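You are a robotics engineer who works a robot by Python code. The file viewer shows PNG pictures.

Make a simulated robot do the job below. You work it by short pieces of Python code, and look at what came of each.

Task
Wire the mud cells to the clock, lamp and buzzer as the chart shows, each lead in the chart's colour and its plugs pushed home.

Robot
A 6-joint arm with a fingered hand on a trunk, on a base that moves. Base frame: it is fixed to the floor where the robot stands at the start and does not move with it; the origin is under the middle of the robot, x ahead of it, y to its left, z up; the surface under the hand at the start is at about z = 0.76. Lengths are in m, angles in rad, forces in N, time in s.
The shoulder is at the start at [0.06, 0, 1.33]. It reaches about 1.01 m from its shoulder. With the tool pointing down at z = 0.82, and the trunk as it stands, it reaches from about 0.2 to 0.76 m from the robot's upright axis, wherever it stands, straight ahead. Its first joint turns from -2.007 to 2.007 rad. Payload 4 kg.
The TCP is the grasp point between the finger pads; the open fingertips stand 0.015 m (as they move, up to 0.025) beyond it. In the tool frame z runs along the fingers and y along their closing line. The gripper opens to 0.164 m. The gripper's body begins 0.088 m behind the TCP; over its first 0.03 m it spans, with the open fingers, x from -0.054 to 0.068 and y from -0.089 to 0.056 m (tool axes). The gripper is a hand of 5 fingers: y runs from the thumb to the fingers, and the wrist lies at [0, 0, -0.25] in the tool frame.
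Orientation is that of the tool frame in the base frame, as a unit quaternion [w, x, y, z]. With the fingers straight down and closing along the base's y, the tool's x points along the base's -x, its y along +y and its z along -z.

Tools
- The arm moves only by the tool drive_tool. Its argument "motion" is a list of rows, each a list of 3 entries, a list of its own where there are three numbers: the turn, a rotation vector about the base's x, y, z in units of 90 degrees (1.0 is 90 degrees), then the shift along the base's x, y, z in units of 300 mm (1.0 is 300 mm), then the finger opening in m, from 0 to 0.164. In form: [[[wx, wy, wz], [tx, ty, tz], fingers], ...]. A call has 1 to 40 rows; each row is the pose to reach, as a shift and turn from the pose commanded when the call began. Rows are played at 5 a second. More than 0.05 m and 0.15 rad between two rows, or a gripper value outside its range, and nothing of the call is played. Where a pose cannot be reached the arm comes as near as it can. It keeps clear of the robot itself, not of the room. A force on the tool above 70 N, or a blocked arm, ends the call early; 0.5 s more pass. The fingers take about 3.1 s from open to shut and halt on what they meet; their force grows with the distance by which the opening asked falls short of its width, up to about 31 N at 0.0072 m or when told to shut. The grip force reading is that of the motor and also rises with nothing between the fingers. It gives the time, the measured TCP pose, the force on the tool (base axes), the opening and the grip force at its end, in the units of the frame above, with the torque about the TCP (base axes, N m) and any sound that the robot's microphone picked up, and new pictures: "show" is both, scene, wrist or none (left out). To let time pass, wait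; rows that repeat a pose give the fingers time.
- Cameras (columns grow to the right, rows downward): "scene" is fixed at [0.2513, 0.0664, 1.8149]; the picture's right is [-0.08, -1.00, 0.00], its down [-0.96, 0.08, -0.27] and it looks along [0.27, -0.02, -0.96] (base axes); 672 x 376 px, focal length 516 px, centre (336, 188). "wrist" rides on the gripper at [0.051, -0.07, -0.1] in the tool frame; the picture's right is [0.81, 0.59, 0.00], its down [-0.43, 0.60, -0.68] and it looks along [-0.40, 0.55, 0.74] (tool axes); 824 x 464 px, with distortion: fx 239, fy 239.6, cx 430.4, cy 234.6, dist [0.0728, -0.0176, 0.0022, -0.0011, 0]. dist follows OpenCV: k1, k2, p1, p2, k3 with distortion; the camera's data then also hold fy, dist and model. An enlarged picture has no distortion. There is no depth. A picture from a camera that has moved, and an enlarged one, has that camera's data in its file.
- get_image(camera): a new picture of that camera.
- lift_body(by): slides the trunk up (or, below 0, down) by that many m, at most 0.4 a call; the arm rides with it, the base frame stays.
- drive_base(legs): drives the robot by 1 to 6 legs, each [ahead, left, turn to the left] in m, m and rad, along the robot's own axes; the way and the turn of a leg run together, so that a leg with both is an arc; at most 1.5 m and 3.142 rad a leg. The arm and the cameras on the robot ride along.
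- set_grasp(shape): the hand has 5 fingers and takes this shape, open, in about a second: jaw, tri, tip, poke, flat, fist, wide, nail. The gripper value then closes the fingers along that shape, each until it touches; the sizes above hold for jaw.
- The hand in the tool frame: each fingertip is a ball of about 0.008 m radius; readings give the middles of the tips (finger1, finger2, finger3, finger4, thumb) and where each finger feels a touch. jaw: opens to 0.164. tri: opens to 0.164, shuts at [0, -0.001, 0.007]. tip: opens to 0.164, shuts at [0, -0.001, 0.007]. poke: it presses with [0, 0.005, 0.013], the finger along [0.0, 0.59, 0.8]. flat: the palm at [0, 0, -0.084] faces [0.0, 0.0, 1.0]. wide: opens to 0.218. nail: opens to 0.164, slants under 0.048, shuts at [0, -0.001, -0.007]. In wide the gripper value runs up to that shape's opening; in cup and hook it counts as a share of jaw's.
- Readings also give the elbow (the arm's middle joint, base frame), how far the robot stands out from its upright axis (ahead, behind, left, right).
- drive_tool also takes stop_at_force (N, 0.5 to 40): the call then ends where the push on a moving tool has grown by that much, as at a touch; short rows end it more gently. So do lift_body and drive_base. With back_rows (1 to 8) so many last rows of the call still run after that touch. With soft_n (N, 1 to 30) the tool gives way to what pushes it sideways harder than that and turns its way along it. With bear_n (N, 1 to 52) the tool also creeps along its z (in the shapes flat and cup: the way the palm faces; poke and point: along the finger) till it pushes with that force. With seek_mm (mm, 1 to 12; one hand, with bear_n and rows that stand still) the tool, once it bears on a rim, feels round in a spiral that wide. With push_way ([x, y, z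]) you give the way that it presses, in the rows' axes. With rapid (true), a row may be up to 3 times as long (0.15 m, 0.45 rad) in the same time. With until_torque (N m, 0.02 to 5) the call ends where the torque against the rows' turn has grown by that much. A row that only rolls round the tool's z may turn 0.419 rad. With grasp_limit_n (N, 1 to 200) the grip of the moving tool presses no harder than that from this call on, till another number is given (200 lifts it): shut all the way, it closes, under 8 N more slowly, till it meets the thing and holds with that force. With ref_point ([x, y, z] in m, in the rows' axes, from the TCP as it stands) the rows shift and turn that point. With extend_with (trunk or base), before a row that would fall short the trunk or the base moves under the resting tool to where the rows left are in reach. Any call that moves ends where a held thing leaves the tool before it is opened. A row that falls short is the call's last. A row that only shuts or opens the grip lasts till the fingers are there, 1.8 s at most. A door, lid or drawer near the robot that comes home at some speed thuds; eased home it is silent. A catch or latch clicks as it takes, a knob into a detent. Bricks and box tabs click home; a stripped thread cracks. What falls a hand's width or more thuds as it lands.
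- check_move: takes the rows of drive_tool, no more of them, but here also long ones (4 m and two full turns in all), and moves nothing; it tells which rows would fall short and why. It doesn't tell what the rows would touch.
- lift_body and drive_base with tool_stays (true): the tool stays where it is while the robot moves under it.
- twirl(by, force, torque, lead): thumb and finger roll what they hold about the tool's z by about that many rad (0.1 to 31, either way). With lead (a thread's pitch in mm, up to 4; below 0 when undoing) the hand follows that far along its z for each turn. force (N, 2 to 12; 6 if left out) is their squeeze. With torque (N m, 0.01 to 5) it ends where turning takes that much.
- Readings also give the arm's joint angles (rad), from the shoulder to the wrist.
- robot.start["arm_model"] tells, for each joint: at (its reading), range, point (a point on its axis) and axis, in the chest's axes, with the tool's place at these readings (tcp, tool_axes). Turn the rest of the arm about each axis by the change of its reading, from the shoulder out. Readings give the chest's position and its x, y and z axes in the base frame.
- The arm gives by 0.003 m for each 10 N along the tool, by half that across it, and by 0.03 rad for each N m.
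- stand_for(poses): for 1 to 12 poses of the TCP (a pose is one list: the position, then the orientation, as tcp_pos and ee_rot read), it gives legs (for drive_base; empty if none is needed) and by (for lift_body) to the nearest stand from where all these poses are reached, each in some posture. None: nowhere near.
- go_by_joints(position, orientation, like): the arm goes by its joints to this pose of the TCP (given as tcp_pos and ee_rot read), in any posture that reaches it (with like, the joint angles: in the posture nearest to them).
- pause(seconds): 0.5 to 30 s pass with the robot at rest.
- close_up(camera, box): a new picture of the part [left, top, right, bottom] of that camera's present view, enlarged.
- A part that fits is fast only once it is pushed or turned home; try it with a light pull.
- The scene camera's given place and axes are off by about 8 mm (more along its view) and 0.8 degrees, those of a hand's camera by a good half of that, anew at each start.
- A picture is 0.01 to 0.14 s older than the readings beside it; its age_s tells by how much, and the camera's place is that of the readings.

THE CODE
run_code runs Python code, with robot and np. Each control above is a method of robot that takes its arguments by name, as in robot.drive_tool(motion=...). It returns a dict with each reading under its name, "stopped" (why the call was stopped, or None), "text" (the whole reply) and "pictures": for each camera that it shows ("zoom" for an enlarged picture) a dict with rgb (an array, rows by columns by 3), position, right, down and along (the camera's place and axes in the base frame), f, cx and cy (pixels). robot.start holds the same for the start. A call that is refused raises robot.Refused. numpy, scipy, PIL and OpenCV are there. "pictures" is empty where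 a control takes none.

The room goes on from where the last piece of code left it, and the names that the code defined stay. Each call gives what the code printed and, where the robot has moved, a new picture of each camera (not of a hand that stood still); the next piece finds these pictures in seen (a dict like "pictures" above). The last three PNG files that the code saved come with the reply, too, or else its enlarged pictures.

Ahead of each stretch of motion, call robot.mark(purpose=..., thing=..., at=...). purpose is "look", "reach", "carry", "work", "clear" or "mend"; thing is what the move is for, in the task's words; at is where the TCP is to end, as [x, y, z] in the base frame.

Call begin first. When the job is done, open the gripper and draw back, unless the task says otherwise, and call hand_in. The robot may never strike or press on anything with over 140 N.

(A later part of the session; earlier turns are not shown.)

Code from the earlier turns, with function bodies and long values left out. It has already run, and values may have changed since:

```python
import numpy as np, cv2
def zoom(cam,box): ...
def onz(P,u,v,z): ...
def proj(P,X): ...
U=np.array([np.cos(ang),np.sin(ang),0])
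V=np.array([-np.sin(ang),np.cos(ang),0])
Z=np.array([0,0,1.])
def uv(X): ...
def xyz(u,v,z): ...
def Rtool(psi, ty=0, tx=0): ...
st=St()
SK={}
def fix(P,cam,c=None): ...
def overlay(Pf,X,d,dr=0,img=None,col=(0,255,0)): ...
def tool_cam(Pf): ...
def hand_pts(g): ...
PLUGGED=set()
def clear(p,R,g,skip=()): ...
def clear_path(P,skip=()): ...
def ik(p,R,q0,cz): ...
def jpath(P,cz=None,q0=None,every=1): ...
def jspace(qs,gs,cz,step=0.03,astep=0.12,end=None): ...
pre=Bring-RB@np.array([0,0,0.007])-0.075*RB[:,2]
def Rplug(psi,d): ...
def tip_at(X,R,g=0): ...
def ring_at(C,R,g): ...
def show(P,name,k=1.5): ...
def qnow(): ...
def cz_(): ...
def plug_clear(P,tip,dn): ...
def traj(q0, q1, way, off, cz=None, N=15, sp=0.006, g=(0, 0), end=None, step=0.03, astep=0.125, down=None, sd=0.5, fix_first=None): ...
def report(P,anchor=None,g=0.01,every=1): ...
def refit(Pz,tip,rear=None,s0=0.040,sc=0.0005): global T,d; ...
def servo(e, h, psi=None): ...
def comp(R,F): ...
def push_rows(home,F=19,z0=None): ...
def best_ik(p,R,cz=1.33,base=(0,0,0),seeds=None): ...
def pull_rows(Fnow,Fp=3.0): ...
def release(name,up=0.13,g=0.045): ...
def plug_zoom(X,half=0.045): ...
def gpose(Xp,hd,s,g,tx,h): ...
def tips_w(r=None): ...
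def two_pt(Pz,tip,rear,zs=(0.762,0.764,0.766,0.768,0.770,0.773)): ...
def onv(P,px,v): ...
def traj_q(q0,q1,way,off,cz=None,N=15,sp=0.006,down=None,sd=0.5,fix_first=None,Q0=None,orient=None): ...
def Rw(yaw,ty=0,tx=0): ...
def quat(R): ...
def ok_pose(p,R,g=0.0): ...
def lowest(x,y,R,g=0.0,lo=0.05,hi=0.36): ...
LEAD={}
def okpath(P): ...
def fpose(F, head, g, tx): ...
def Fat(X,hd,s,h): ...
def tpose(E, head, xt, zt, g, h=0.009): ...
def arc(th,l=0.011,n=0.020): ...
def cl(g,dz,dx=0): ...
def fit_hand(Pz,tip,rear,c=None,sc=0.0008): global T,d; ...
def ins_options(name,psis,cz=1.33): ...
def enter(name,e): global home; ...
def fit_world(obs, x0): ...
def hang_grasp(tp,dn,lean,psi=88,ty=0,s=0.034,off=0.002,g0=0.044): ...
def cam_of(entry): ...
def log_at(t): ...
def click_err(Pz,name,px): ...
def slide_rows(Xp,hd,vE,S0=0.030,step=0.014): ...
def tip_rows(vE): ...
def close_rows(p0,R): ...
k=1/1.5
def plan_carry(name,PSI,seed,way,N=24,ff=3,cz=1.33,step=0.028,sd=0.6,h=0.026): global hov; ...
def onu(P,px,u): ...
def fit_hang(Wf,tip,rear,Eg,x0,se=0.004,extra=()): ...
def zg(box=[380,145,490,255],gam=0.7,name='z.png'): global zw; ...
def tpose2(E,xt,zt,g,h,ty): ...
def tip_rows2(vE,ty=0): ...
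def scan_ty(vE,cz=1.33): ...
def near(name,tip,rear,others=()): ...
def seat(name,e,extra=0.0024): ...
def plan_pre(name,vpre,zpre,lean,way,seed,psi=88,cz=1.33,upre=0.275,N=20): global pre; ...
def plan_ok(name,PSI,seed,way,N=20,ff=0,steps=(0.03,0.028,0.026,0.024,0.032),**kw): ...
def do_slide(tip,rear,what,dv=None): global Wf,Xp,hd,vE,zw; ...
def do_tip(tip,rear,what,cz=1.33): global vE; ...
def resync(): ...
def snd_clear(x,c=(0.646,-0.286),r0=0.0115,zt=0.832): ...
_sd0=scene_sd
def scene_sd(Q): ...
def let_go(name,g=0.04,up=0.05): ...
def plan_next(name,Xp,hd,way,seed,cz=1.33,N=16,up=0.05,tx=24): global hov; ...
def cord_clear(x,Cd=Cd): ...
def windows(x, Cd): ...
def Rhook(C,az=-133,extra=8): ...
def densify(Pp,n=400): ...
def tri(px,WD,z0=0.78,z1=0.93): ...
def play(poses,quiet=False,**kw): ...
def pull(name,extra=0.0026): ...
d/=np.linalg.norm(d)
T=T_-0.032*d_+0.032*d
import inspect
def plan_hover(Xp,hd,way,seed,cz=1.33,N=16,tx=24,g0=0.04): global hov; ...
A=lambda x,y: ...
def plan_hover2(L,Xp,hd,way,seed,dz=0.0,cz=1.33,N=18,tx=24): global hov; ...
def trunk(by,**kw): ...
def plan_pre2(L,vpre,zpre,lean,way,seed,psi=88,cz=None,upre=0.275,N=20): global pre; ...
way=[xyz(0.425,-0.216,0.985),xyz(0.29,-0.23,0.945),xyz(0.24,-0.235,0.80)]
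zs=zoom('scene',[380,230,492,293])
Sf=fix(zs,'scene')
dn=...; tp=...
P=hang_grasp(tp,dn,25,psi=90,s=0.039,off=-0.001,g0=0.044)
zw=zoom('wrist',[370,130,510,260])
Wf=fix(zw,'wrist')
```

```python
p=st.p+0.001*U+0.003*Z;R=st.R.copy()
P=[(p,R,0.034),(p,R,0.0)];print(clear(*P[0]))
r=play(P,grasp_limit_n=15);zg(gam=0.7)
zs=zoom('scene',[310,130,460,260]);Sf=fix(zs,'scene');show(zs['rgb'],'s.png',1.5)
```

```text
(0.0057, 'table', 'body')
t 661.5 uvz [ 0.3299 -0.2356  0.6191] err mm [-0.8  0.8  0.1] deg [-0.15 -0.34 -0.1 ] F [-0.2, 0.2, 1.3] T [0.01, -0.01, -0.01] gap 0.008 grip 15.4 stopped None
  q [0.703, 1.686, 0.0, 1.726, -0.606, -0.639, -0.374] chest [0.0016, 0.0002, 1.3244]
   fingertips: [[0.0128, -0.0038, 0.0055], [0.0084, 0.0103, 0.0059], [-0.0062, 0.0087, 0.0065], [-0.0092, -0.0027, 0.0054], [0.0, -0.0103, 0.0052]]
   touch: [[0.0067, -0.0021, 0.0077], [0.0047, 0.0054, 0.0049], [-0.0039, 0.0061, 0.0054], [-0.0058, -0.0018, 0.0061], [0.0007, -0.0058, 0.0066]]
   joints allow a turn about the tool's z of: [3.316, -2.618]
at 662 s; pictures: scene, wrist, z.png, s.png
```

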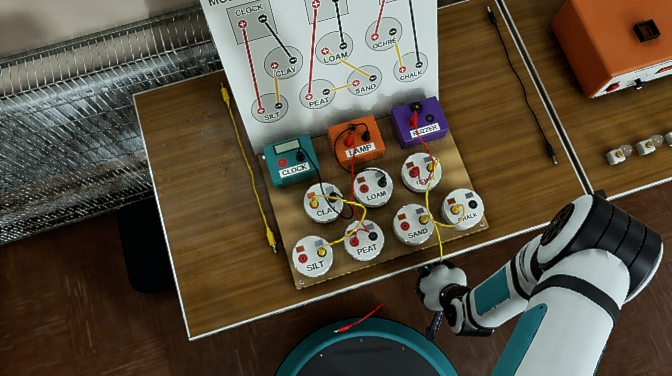

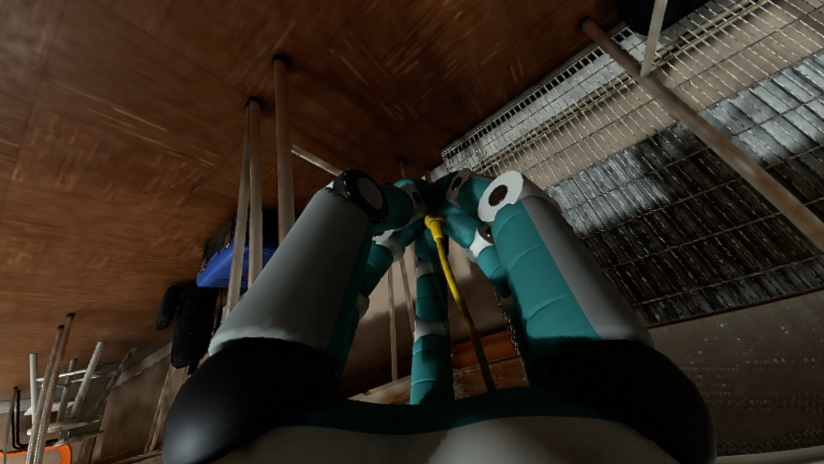

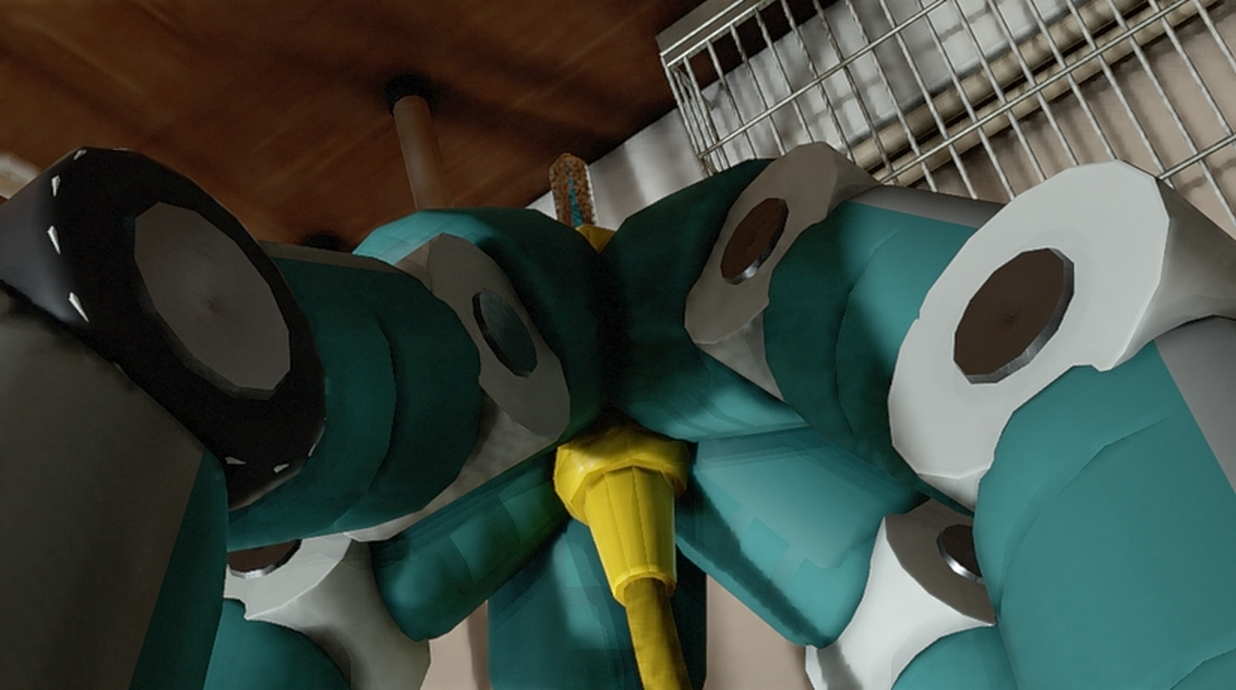

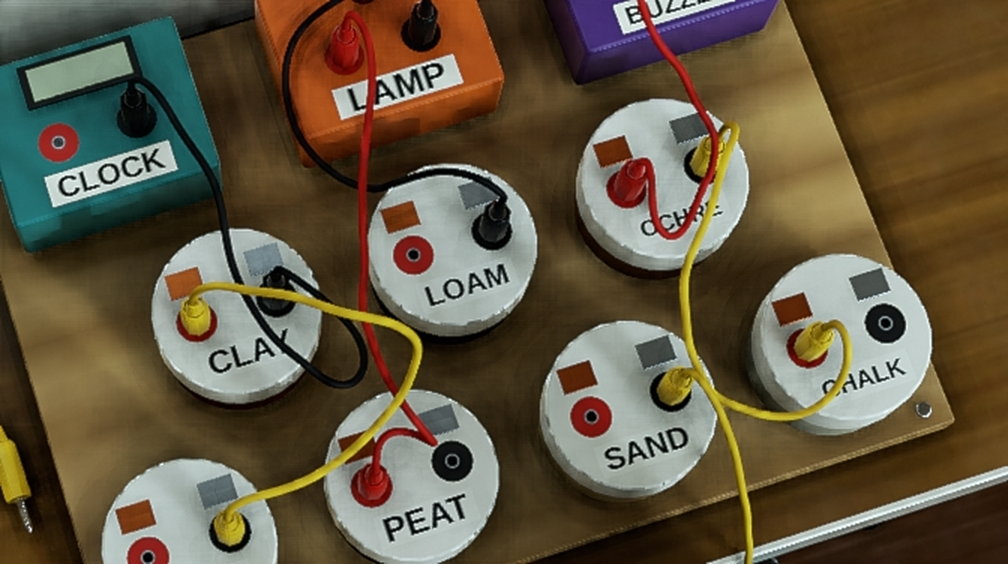

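```python
fit_hand(zw,(567*k,155*k),(643*k,586*k))
ins_options('LOAM+',(-84,-76,-68,-60,-12,-6,0,6,12),cz=cz_())
```

```text
T [ 0.0024 -0.0079  0.044 ] d [ 0.021 -0.229  0.973] tilt 13.3 sd [0.0003 0.0004 0.0008 0.0078 0.0106] cost 1.3
 s of fingers [0.0382, 0.0411, 0.0405, 0.039, 0.0372] world dir [ 0.21  0.02 -0.98]
-84 (0.0073, 'plugLOAM-', 'f1.0') [[-0.02, 1.11, 0.0, 1.62, -0.08, 0.64, 2.9]]
-76 (0.0087, 'plugLOAM-', 'f2.1') [[-0.03, 1.11, 0.0, 1.63, -0.13, 0.63, 2.82]]
-68 (0.0059, 'plugLOAM-', 'f2.1') [[-0.05, 1.1, 0.0, 1.64, -0.18, 0.61, 2.74]]
-60 (0.0037, 'plugLOAM-', 'f2.1') [[-0.06, 1.1, 0.0, 1.66, -0.23, 0.59, 2.66]]
-12 (0.005, 'plugCLAY-', 'f5.2') [[-0.11, 1.05, 0.0, 1.8, -0.61, 0.4, 2.24], [-0.11, 1.05, 0.0, 1.8, 2.53, -0.4, -0.9]]
-6 (0.0024, 'plugCLAY-', 'f5.2') [[-0.11, 1.04, 0.0, 1.82, -0.67, 0.38, 2.2], [-0.11, 1.04, 0.0, 1.82, 2.47, -0.38, -0.94]]
0 (0.0016, 'plugCLAY-', 'f5.2') [[-0.11, 1.03, 0.0, 1.84, -0.74, 0.35, 2.17], [-0.11, 1.03, 0.0, 1.84, 2.4, -0.35, -0.97]]
6 (0.0028, 'plugCLAY-', 'f5.2') [[-0.11, 1.03, 0.0, 1.86, -0.82, 0.32, 2.14], [-0.11, 1.03, 0.0, 1.86, 2.32, -0.32, -1.0]]
12 (0.0057, 'plugCLAY-', 'f5.2') [[-0.11, 1.02, 0.0, 1.88, -0.9, 0.29, 2.12], [-0.11, 1.02, 0.0, 1.88, 2.24, -0.29, -1.02]]
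at 662 s; pictures: none, as the robot has not moved
```

```python
def gaps(name,psis,gs=(0.006,0.020)):
    for ps in psis:
        x=tip_at(SK[name]-0.018*Z,Rplug(ps,d),0.006);o=[]
        for g in gs:
            H,lab=hand_pts(g);Q=uv(x[0]+H[:,:3]@x[1].T);b=[]
            for kk,dd in scene_sd(Q).items():
                dd=dd-H[:,3];i=dd.argmin()
                if dd[i]<0.012: b.append((round(float(dd[i])*1e3,1),kk,lab[i]))
            o.append(sorted(b))
        print(ps,o)
gaps('LOAM+',(-80,-6,0,6,10,14,18,22))
```

```text
-80 [[(8.3, 'LOAM', 'f5.0'), (8.8, 'plugLOAM-', 'f1.0')], [(6.2, 'plugLOAM-', 'f1.0'), (6.7, 'LOAM', 'f5.0')]]
-6 [[(2.4, 'plugCLAY-', 'f5.2'), (8.3, 'LOAM', 'f5.0'), (10.8, 'plugLOAM-', 'f2.1')], [(-1.1, 'plugCLAY-', 'f5.1'), (6.7, 'LOAM', 'f5.0'), (7.5, 'plugLOAM-', 'f2.0')]]
0 [[(1.6, 'plugCLAY-', 'f5.2'), (8.3, 'LOAM', 'f5.0')], [(-2.2, 'plugCLAY-', 'f5.1'), (6.7, 'LOAM', 'f5.0'), (9.3, 'plugLOAM-', 'f2.0')]]
6 [[(2.8, 'plugCLAY-', 'f5.2'), (8.3, 'LOAM', 'f5.0'), (11.9, 'plugLOAM-', 'f3.0')], [(-0.5, 'plugCLAY-', 'f5.1'), (6.7, 'LOAM', 'f5.0'), (8.8, 'plugLOAM-', 'f3.0')]]
10 [[(4.5, 'plugCLAY-', 'f5.2'), (8.3, 'LOAM', 'f5.0'), (10.5, 'plugLOAM-', 'f3.1')], [(1.8, 'plugCLAY-', 'f5.1'), (6.7, 'LOAM', 'f5.0'), (7.5, 'plugLOAM-', 'f3.0')]]
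14 [[(7.0, 'plugCLAY-', 'f5.2'), (8.3, 'LOAM', 'f5.0'), (8.9, 'plugLOAM-', 'f3.1')], [(4.8, 'plugCLAY-', 'f5.1'), (6.2, 'plugLOAM-', 'f3.0'), (6.7, 'LOAM', 'f5.0')]]
18 [[(7.4, 'plugLOAM-', 'f3.1'), (8.3, 'LOAM', 'f5.0'), (9.9, 'plugCLAY-', 'f5.2')], [(5.0, 'plugLOAM-', 'f3.1'), (6.7, 'LOAM', 'f5.0'), (8.1, 'plugCLAY-', 'f5.1')]]
22 [[(5.9, 'plugLOAM-', 'f3.1'), (8.3, 'LOAM', 'f5.0')], [(3.2, 'plugLOAM-', 'f3.1'), (6.7, 'LOAM', 'f5.0'), (11.7, 'plugCLAY-', 'f5.1')]]
at 662 s; pictures: none, as the robot has not moved
```

```python
PSI=16
way=[xyz(0.295,-0.232,0.605),xyz(0.272,-0.22,0.72),xyz(0.285,-0.195,0.84),xyz(0.35,-0.175,0.915),xyz(0.43,-0.165,0.93),xyz(0.49,-0.145,0.905),xyz(0.514,-0.130,0.872)]
P=plan_ok('LOAM+',PSI,[-0.11,0.95,0,1.9,-0.9,0.32,2.1],way,N=26,ff=2,h=0.028,cz=cz_())
print(len(P));jpath(P,every=3);cp=clear_path(P)
def carry_report(P,An,cp):
    for i,x in enumerate(P):
        rear=x[0]+x[1]@(T-0.055*d);a=uv(An-rear)
        print(i,uv(x[0]+x[1]@T).round(3),'tilt %.0f'%np.degrees(np.arccos(-(x[1]@d)[2])),'win %.0f'%np.degrees(np.arctan2(x[1][:,1]@V,x[1][:,1]@U)),'anchor %.0f dist %.3f'%(np.degrees(np.arctan2(a[1],a[0])),np.linalg.norm(a)),cp[i][:3])
carry_report(P,SK['SAND-']+0.037*Z,cp)
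```

```text
end q [-0.11  0.9   0.    1.96 -0.82  0.3   1.96]
22
0 [ 0.74  1.67  1.76 -0.62 -0.63 -0.4 ] dq 0.04 e 0.0000 margin 0.78 elbow [ 0.26 -0.3   1.25] wrist [ 0.21 -0.24  0.85]
3 [ 0.82  1.45  2.   -0.66 -0.52 -0.42] dq 0.09 e 0.0000 margin 0.56 elbow [ 0.24 -0.32  1.33] wrist [ 0.19 -0.25  0.93]
6 [ 0.73  1.16  2.22 -0.68 -0.35 -0.25] dq 0.10 e 0.0000 margin 0.35 elbow [ 0.25 -0.29  1.43] wrist [ 0.22 -0.25  1.03]
9 [ 0.55  0.86  2.38 -0.68 -0.14  0.07] dq 0.12 e 0.0001 margin 0.19 elbow [ 0.27 -0.22  1.52] wrist [ 0.27 -0.22  1.12]
12 [ 0.31  0.61  2.45 -0.69  0.04  0.49] dq 0.20 e 0.0000 margin 0.12 elbow [ 0.26 -0.13  1.59] wrist [ 0.32 -0.17  1.19]
15 [ 0.12  0.56  2.34 -0.72  0.16  1.01] dq 0.17 e 0.0000 margin 0.22 elbow [ 0.26 -0.09  1.6 ] wrist [ 0.39 -0.13  1.22]
18 [-0.02  0.7   2.14 -0.77  0.24  1.54] dq 0.18 e 0.0000 margin 0.43 elbow [ 0.31 -0.07  1.57] wrist [ 0.47 -0.1   1.19]
21 [-0.11  0.9   1.96 -0.82  0.3   1.96] dq 0.08 e 0.0000 margin 0.60 elbow [ 0.36 -0.05  1.52] wrist [ 0.5  -0.07  1.14]
max dq 0.20 max e 0.0002 min margin 0.12
min clearance (0.0183, 'table', 'body', 0) of 22 rows
0 [ 0.328 -0.234  0.582] tilt 11 win -0 anchor 10 dist 0.248 (0.0183, 'table', 'body')
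1 [ 0.302 -0.233  0.598] tilt 10 win -1 anchor 8 dist 0.245 (0.0346, 'table', 'f2.2')
2 [ 0.287 -0.23   0.623] tilt 8 win -1 anchor 7 dist 0.231 (0.0376, 'table', 'f2.2')
3 [ 0.279 -0.227  0.652] tilt 7 win -2 anchor 6 dist 0.213 (0.0419, 'table', 'f2.2')
4 [ 0.274 -0.224  0.681] tilt 7 win -2 anchor 5 dist 0.195 (0.0448, 'table', 'f3.2')
5 [ 0.272 -0.221  0.711] tilt 7 win -3 anchor 4 dist 0.178 (0.0522, 'table', 'f3.1')
6 [ 0.273 -0.218  0.74 ] tilt 7 win -4 anchor 3 dist 0.161 (0.0593, 'table', 'f2.0')
7 [ 0.275 -0.213  0.769] tilt 8 win -6 anchor 1 dist 0.147 (0.0692, 'table', 'f2.0')
8 [ 0.278 -0.207  0.797] tilt 9 win -7 anchor -2 dist 0.138 (0.0769, 'SAND', 'f2.1')
9 [ 0.282 -0.199  0.826] tilt 11 win -10 anchor -5 dist 0.134 (0.0845, 'SAND', 'f2.0')
10 [ 0.289 -0.192  0.853] tilt 12 win -13 anchor -9 dist 0.133 (0.093, 'SAND', 'f2.0')
11 [ 0.304 -0.186  0.877] tilt 12 win -16 anchor -14 dist 0.132 (0.102, 'SAND', 'f2.0')
12 [ 0.325 -0.181  0.898] tilt 11 win -20 anchor -21 dist 0.131 (0.1013, 'plugSAND-', 'f2.0')
13 [ 0.349 -0.175  0.914] tilt 9 win -25 anchor -32 dist 0.132 (0.0997, 'plugSAND-', 'f3.0')
14 [ 0.378 -0.171  0.923] tilt 8 win -31 anchor -50 dist 0.132 (0.0974, 'plugSAND-', 'f3.0')
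15 [ 0.408 -0.168  0.929] tilt 6 win -37 anchor -80 dist 0.134 (0.0982, 'plugSAND-', 'f3.0')
16 [ 0.438 -0.163  0.929] tilt 4 win -43 anchor -110 dist 0.136 (0.1003, 'plugSAND-', 'f4.0')
17 [ 0.465 -0.155  0.92 ] tilt 2 win -50 anchor -127 dist 0.139 (0.0922, 'plugLOAM-', 'f2.0')
18 [ 0.489 -0.145  0.906] tilt 1 win -57 anchor -134 dist 0.142 (0.0722, 'plugLOAM-', 'f2.0')
19 [ 0.507 -0.135  0.886] tilt 1 win -64 anchor -136 dist 0.143 (0.0532, 'plugLOAM-', 'f3.0')
20 [ 0.516 -0.128  0.863] tilt 0 win -71 anchor -137 dist 0.142 (0.0342, 'plugLOAM-', 'f3.0')
21 [ 0.518 -0.127  0.85 ] tilt 0 win -74 anchor -137 dist 0.139 (0.0263, 'plugLOAM-', 'f3.0')
at 662 s; pictures: scene, wrist
```

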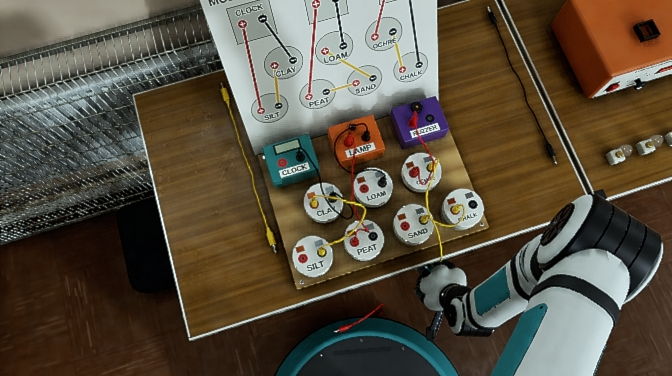

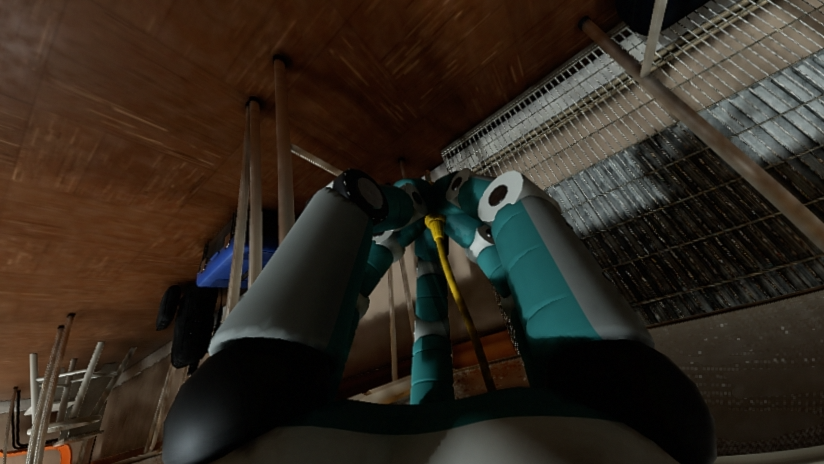

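```python
robot.mark(purpose='carry',thing='yellow lead, second plug to LOAM +',at=[float(a) for a in P[-1][0]])
r=play(P);zg([380,135,490,250],gam=0.9)
```

```text
t 666.4 uvz [ 0.5174 -0.1245  0.8943] err mm [ 1.6  0.9 -0.4] deg [-0.25  0.14  0.19] F [0.1, -0.6, 0.6] T [0.04, 0.02, 0.06] gap 0.0079 grip 15.6 stopped None
  q [-0.106, 0.892, 0.0, 1.969, -0.834, 0.304, 1.97] chest [0.0024, 0.0024, 1.3232]
   fingertips: [[0.0114, -0.0046, 0.0059], [0.0084, 0.0103, 0.0059], [-0.0062, 0.0087, 0.0065], [-0.0092, -0.0027, 0.0054], [0.0, -0.0103, 0.0052]]
   touch: [[0.0077, -0.002, 0.0063], [0.0048, 0.0062, 0.0064], [-0.0044, 0.0057, 0.0065], [-0.0045, -0.0021, 0.0069], [0.0009, -0.006, 0.0076]]
   joints allow a turn about the tool's z of: [1.047, -4.887]
at 666 s; pictures: scene, wrist, z.png
```

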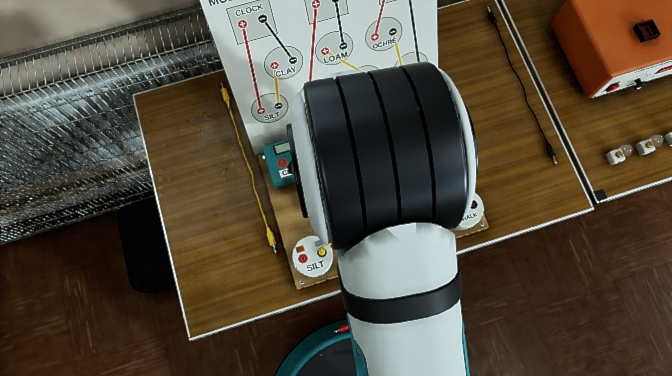

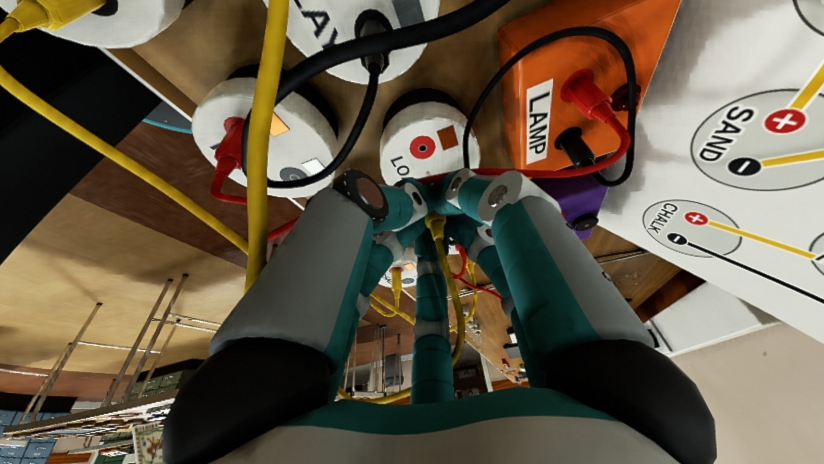

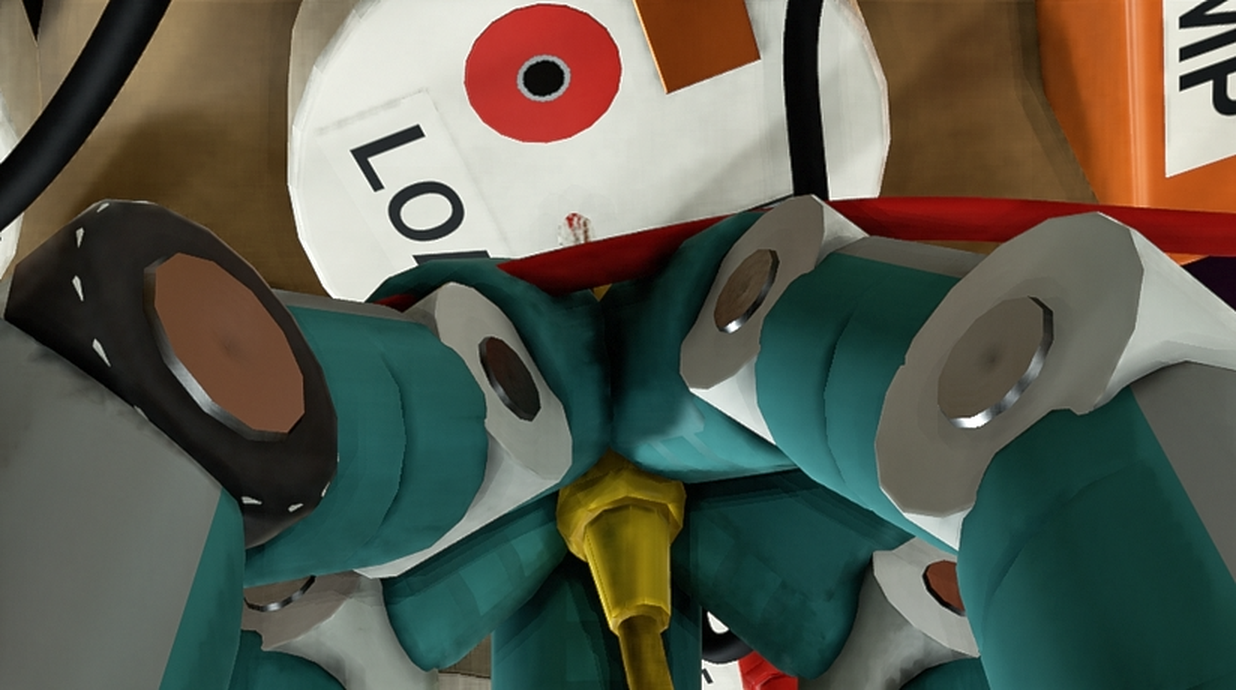

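```python
near('LOAM+',(573,213),(644,622),[])
```

```text
T [ 0.0024 -0.0073  0.0437] d [ 0.017 -0.216  0.976] tilt 12.5 sd [0.0003 0.0004 0.0008 0.0078 0.0105] cost 0.9
 s of fingers [0.0373, 0.0406, 0.0399, 0.0386, 0.037] world dir [-0.   -0.02 -1.  ]
LOAM+ d(uv) mm [-1.2  1.6] R 9.38 q 1.0 | 
tip - socket mm [ 0.69  0.68 26.09] seen dir [ 0.0001 -0.0176 -0.9998]
(0.0159, 'plugLOAM-', 'f3.0')
t 667.8 uvz [ 0.5157 -0.125   0.8732] err mm [ 0.7  1.4 -0.4] deg [-0.22 -0.04  0.18] F [-0.4, 0.0, -0.3] T [0.0, 0.03, -0.01] gap 0.0079 grip 14.8 stopped None
  q [-0.093, 0.944, 0.0, 1.946, -0.873, 0.271, 2.002] chest [0.0024, 0.0021, 1.3232]
   fingertips: [[0.0114, -0.0046, 0.0059], [0.0084, 0.0103, 0.0059], [-0.0062, 0.0087, 0.0065], [-0.0092, -0.0027, 0.0054], [0.0, -0.0103, 0.0052]]
   touch: [[0.0071, -0.0015, 0.007], [0.0059, 0.0067, 0.0056], [-0.0037, 0.0063, 0.0059], [-0.0051, -0.002, 0.0075], [0.0012, -0.0065, 0.0069]]
   joints allow a turn about the tool's z of: [1.047, -5.061]
at 668 s; pictures: scene, wrist, z.png
```

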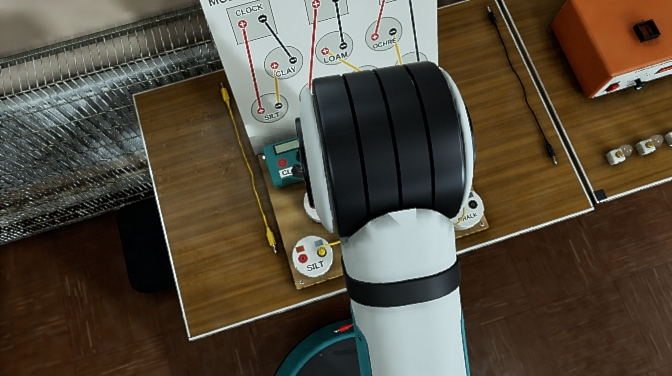

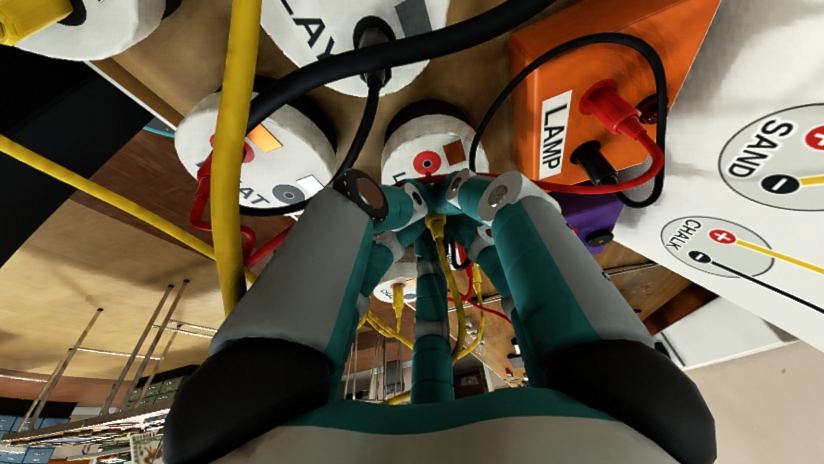

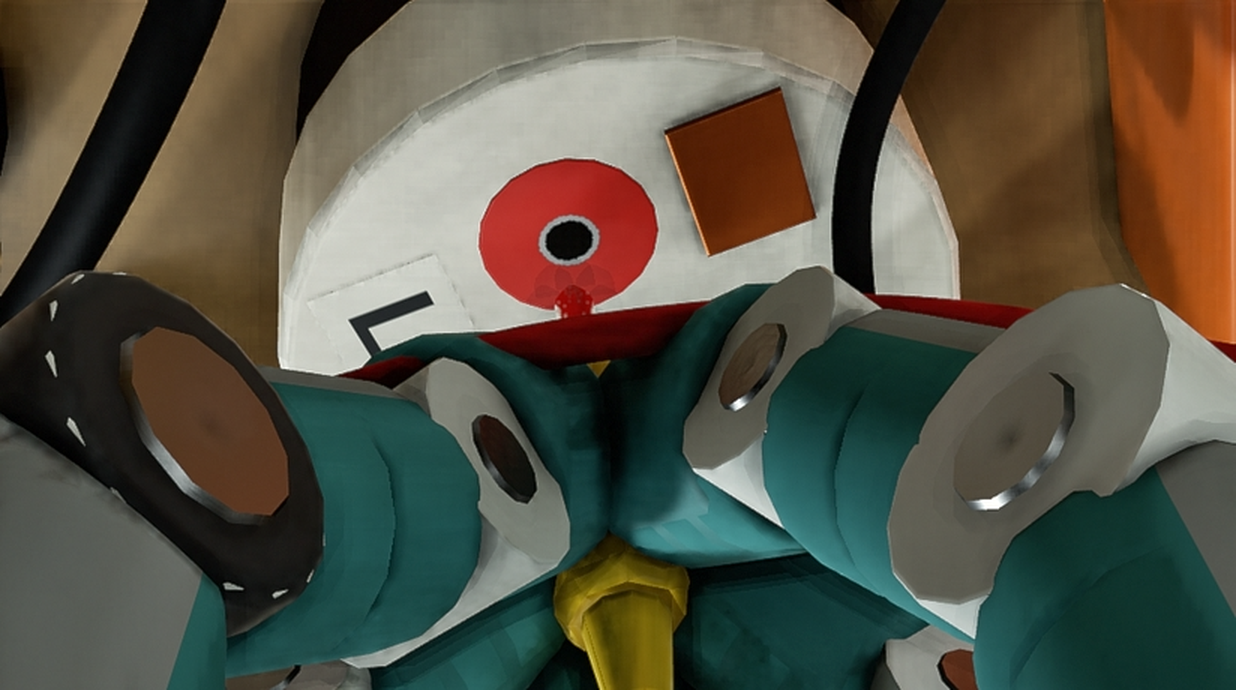

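```python
print('pred',proj(tool_cam(zw),T)/k)
refit(zw,(573*k,286*k),s0=0.039)
e=click_err(zw,'LOAM+',(569*k,240*k))
if np.hypot(*e[:2])<0.003:
    ok=seat('LOAM+',e,0.0022);print(ok)
zg([340,90,560,300],gam=0.9)
```

```text
pred [570.6347 284.7261]
T [ 0.0025 -0.007   0.0437] d [ 0.019 -0.209  0.978] tilt 12.1 moved mm [0.1 0.3 0. ] cost 0.0
tip - socket mm [-0.38 -1.27  5.88] socket vs map [-1.9  1.3  0. ]
t 670.0 uvz [ 0.5157 -0.1243  0.8591] err mm [ 0.1  0.7 -0. ] deg [-0.11 -0.01  0.18] F [-0.1, 0.4, -1.8] T [0.02, 0.03, 0.01] gap 0.0079 grip 14.7 stopped stopped in row 7: the force on the tool changed by as much as was asked; the commanded pose now lies on the row's line, as far along as the tool got
  q [-0.096, 0.981, 0.0, 1.923, -0.911, 0.262, 2.044] chest [0.0026, 0.0021, 1.3231]
   fingertips: [[0.0114, -0.0046, 0.0059], [0.0084, 0.0103, 0.0059], [-0.0062, 0.0087, 0.0065], [-0.0092, -0.0027, 0.0054], [0.0, -0.0103, 0.0052]]
   touch: [[0.0068, -0.0017, 0.0073], [0.0046, 0.0067, 0.0065], [-0.0033, 0.0058, 0.0057], [-0.0048, -0.0015, 0.0072], [0.0008, -0.0055, 0.0067]]
   joints allow a turn about the tool's z of: [0.873, -5.061]
   stopped in row 7: the force on the tool changed by as much as was asked; the commanded pose now lies on the row's line, as far along as the tool got
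left to home mm 9.4
t 671.6 uvz [ 0.5159 -0.124   0.8484] err mm [0.1 1.7 4.2] deg [-0.08 -0.12  0.19] F [0.2, -0.6, 9.4] T [0.09, -0.04, 0.02] gap 0.0082 grip 22.0 stopped None
  q [-0.096, 1.011, 0.0, 1.906, -0.949, 0.253, 2.084] chest [0.0016, 0.0014, 1.3256]
   fingertips: [[0.0114, -0.0032, 0.0053], [0.007, 0.01, 0.0059], [-0.0062, 0.0087, 0.0065], [-0.0085, -0.0025, 0.0059], [-0.0003, -0.0102, 0.005]]
   touch: [[0.007, -0.001, 0.0069], [0.0052, 0.006, 0.0062], [-0.0035, 0.0061, 0.0066], [-0.0052, -0.0006, 0.0066], [0.0009, -0.0049, 0.0058]]
   joints allow a turn about the tool's z of: [0.873, -5.061]
   heard: snap
snap True
tip - socket (model) mm [  0.1   1.2 -19. ]
pull force [0.9, 0.1, -2.9]
tip - socket (model) mm [ -0.5   0.9 -18. ]
True
at 672 s; pictures: scene, wrist, z.png
```

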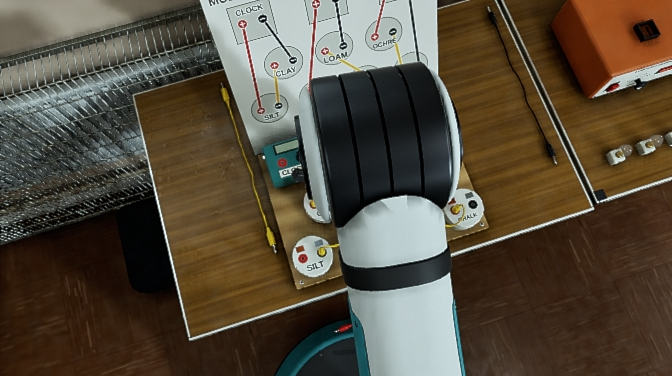

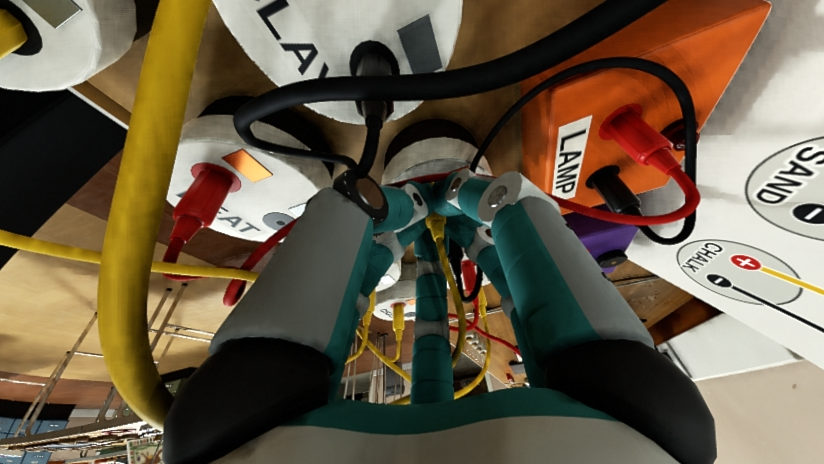

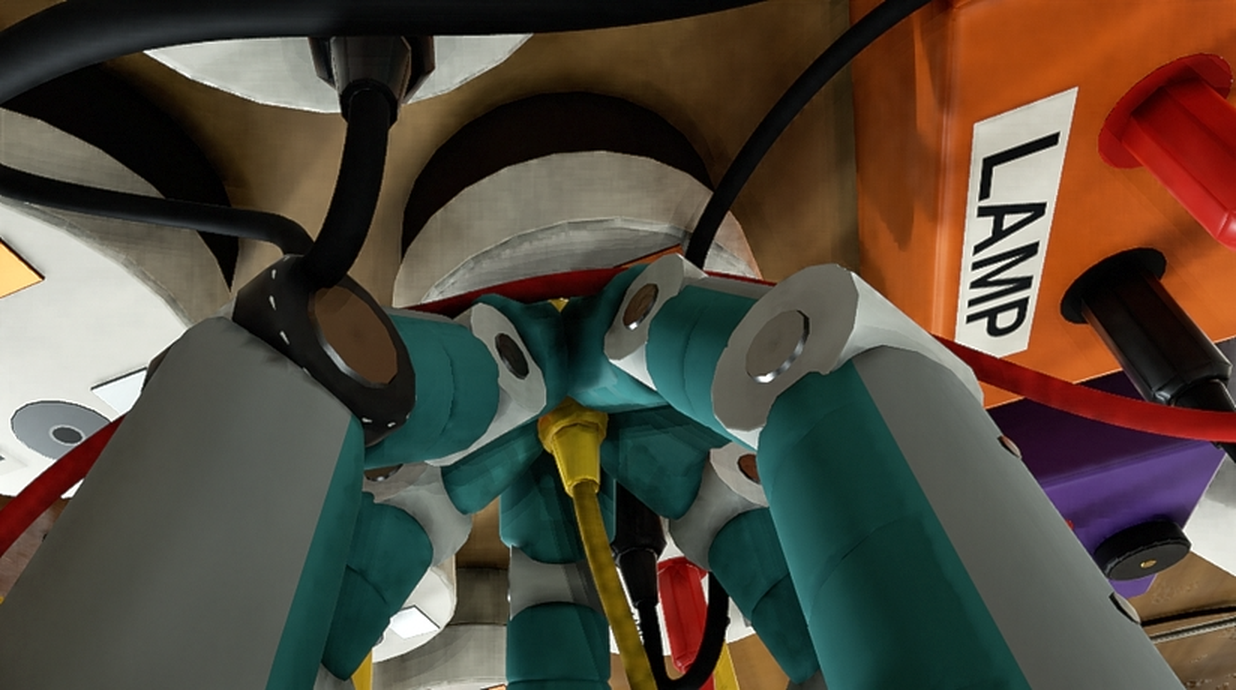

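```python
p0,R0=st.p.copy(),st.R.copy();PLUGGED.add('LOAM+')
L=[(p0,R0,0.021),(p0+0.012*Z,R0,0.024),(p0+0.03*Z,R0,0.028),(p0+0.055*Z,R0,0.032),(p0+0.085*Z,R0,0.034)]
print([clear(*x) for x in L]);assert okpath(L)
robot.mark(purpose='clear',thing='yellow lead plug in LOAM +',at=[float(a) for a in L[-1][0]])
r=play(L[:1],quiet=True)
r=play(L[1:],stop_at_force=3.5)
```

```text
[(0.0008, 'plugLOAM+', 'f2.0'), (0.0029, 'plugLOAM+', 'f1.0'), (0.008, 'plugLOAM+', 'f1.0'), (0.0238, 'plugLOAM+', 'f5.0'), (0.0506, 'plugLOAM+', 'f5.0')]
t 674.5 uvz [ 0.5153 -0.1253  0.8518] err mm [-0.1  0.1  0. ] deg [-0.14  0.1   0.17] F [-0.1, -0.1, 0.2] T [0.06, 0.03, 0.0] gap 0.0233 grip 0.0 stopped stopped in row 1: the force on the tool changed by as much as was asked; the commanded pose now lies on the row's line, as far along as the tool got
  q [-0.094, 1.002, 0.0, 1.911, -0.939, 0.257, 2.072] chest [0.0022, 0.002, 1.3243]
   fingertips: [[0.019, -0.0068, 0.0067], [0.0128, 0.0173, 0.0071], [-0.0119, 0.0162, 0.0068], [-0.018, -0.0057, 0.0071], [0.0006, -0.0213, 0.0073]]
   joints allow a turn about the tool's z of: [0.873, -5.061]
   stopped in row 1: the force on the tool changed by as much as was asked; the commanded pose now lies on the row's line, as far along as the tool got
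at 674 s; pictures: scene, wrist
```

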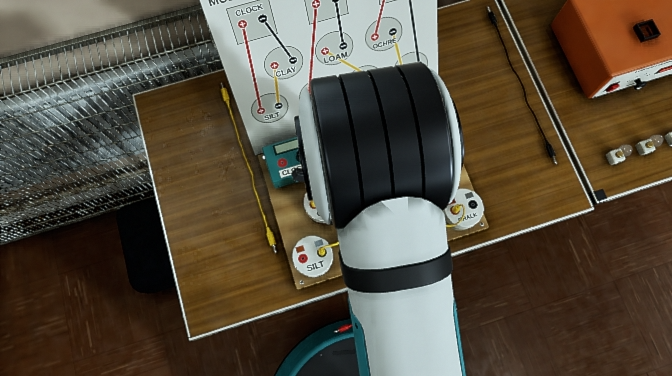

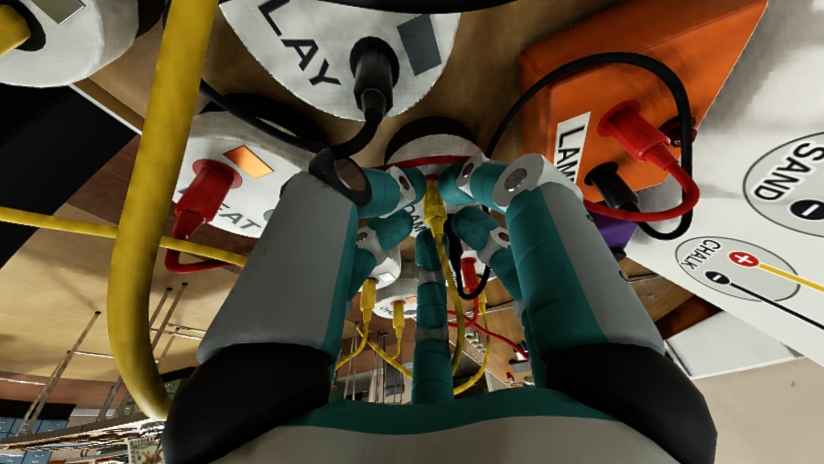

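```python
r=play(L[1:],stop_at_force=5)
```

```text
t 678.2 uvz [ 0.5155 -0.1239  0.9346] err mm [-0.2  1.5 -0.5] deg [-0.22 -0.05  0.07] F [0.7, 0.4, 1.1] T [-0.01, 0.04, -0.02] gap 0.0323 grip 0.0 stopped None
  q [-0.098, 0.782, 0.0, 2.023, -0.679, 0.333, 1.805] chest [0.002, 0.002, 1.3243]
   fingertips: [[0.0244, -0.0062, 0.0077], [0.0138, 0.0197, 0.0062], [-0.0151, 0.0203, 0.007], [-0.0249, -0.0083, 0.0068], [0.0003, -0.0248, 0.007]]
   joints allow a turn about the tool's z of: [1.222, -4.712]
at 678 s; pictures: scene, wrist
```

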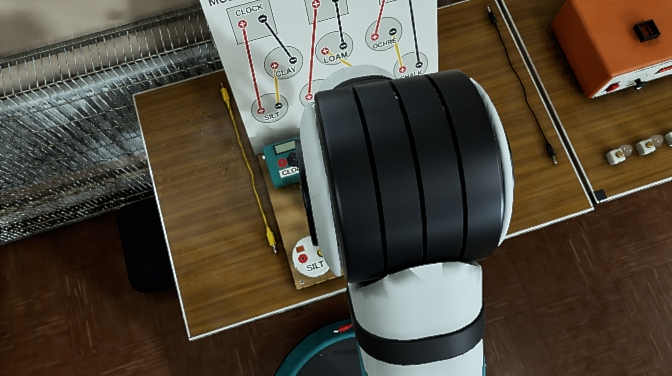

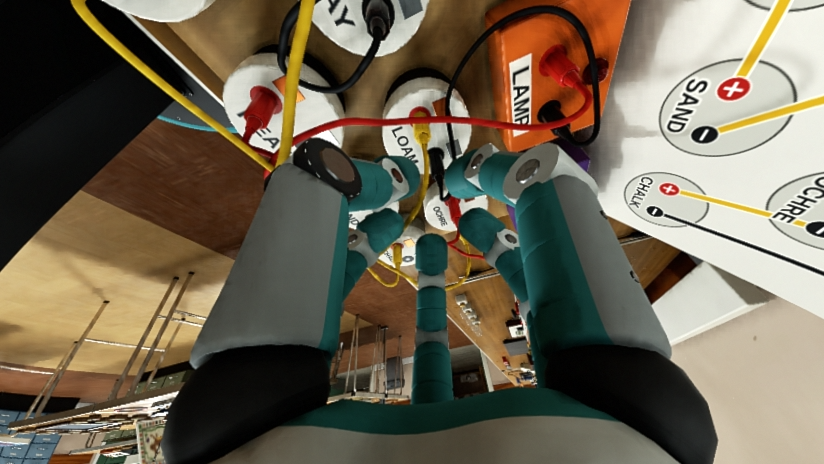

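```python
zs=zoom('scene',[215,150,335,300]);Sf=fix(zs,'scene');show(zs['rgb'],'s.png',1.5)
Xq,hq=LEAD['Y3'];hq%=360
for x in slide_rows(Xq,hq,0.12,S0=0.031,step=0.016): print(uv(x[0]).round(3),x[2],clear(*x,skip=('table',)))
```

```text
[0.503 0.08  0.797] 0.032 (0.0033, 'board', 'f3.0')
[0.504 0.08  0.788] 0.03 (-0.001, 'board', 'f3.0')
[0.505 0.08  0.783] 0.028 (-0.0027, 'board', 'f4.0')
[0.508 0.08  0.781] 0.02 (-0.0023, 'board', 'f4.0')
[0.501 0.079 0.781] 0.02 (-0.0032, 'board', 'f4.0')
[0.486 0.077 0.781] 0.02 (-0.0044, 'board', 'f4.0')
[0.471 0.077 0.781] 0.02 (-0.0047, 'board', 'f4.0')
[0.457 0.078 0.781] 0.02 (-0.004, 'board', 'f4.0')
[0.442 0.081 0.781] 0.02 (-0.0123, 'SILT', 'f4.1')
[0.428 0.084 0.781] 0.02 (-0.0148, 'SILT', 'f4.1')
[0.414 0.089 0.781] 0.02 (-0.0128, 'SILT', 'f4.1')
[0.4   0.094 0.781] 0.02 (-0.0084, 'SILT', 'f4.2')
[0.387 0.1   0.781] 0.02 (0.0007, 'SILT', 'f4.2')
[0.374 0.108 0.781] 0.02 (0.0137, 'SILT', 'f4.2')
[0.362 0.116 0.781] 0.02 (0.0259, 'SILT', 'f3.2')
[0.356 0.12  0.781] 0.02 (0.0307, 'SILT', 'f3.2')
at 678 s; pictures: s.png
```

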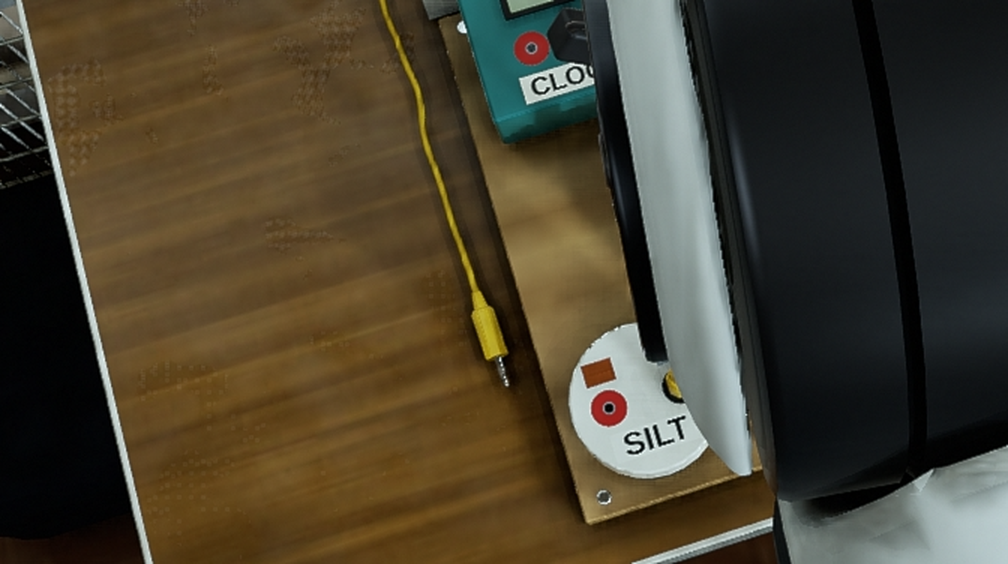

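```python
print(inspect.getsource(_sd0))
for px in [(486,185),(512,272),(550,398),(588,522)]: print('edge',uv(onz(Sf,px[0]*k,px[1]*k,0.774)).round(4))
for px in [(507,386),(477,292)]: print('plug',uv(onz(Sf,px[0]*k,px[1]*k,0.766)).round(4))
for px in [(465,255),(450,220),(437,175),(425,140),(422,105)]: print('cord',uv(onz(Sf,px[0]*k,px[1]*k,0.762)).round(4))
print('SILT+',uv(onz(Sf,609*k,408*k,0.822)).round(4),uv(SK['SILT+']))
```

```text
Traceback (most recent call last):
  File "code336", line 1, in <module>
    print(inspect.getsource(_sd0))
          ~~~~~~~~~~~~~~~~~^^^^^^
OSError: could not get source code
at 678 s; pictures: none, as the robot has not moved
```

```python
for px in [(486,185),(512,272),(550,398),(588,522)]: print('edge',uv(onz(Sf,px[0]*k,px[1]*k,0.774)).round(4))
for px in [(507,386),(477,292)]: print('plug',uv(onz(Sf,px[0]*k,px[1]*k,0.766)).round(4))
for px in [(465,255),(450,220),(437,175),(425,140),(422,105)]: print('cord',uv(onz(Sf,px[0]*k,px[1]*k,0.762)).round(4))
print('SILT+',uv(onz(Sf,609*k,408*k,0.822)).round(4),uv(SK['SILT+']))
print({kk:round(float(v_[0]),4) for kk,v_ in scene_sd(np.array([[0.52,0.08,0.768]])).items() if v_[0]<0.1})
print({kk:round(float(v_[0]),4) for kk,v_ in scene_sd(np.array([[0.42,0.08,0.81]])).items() if v_[0]<0.1})
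```

```text
edge [0.5676 0.0591 0.774 ]
edge [0.5161 0.0588 0.774 ]
edge [0.4438 0.0582 0.774 ]
edge [0.375  0.0573 0.774 ]
plug [0.4584 0.0788 0.766 ]
plug [0.5131 0.0804 0.766 ]
cord [0.5361 0.0814 0.762 ]
cord [0.5578 0.0841 0.762 ]
cord [0.5849 0.0842 0.762 ]
cord [0.6066 0.0852 0.762 ]
cord [0.627  0.0815 0.762 ]
SILT+ [0.4216 0.0287 0.822 ] [0.4214 0.0287 0.822 ]
{'table': 0.008, 'board': 0.023, 'CLAY': 0.0829, 'SILT': 0.085, 'CLOCK': 0.0755}
{'table': 0.05, 'board': 0.0427, 'SILT': 0.0308, 'plugSILT-': 0.0831}
at 678 s; pictures: none, as the robot has not moved
```

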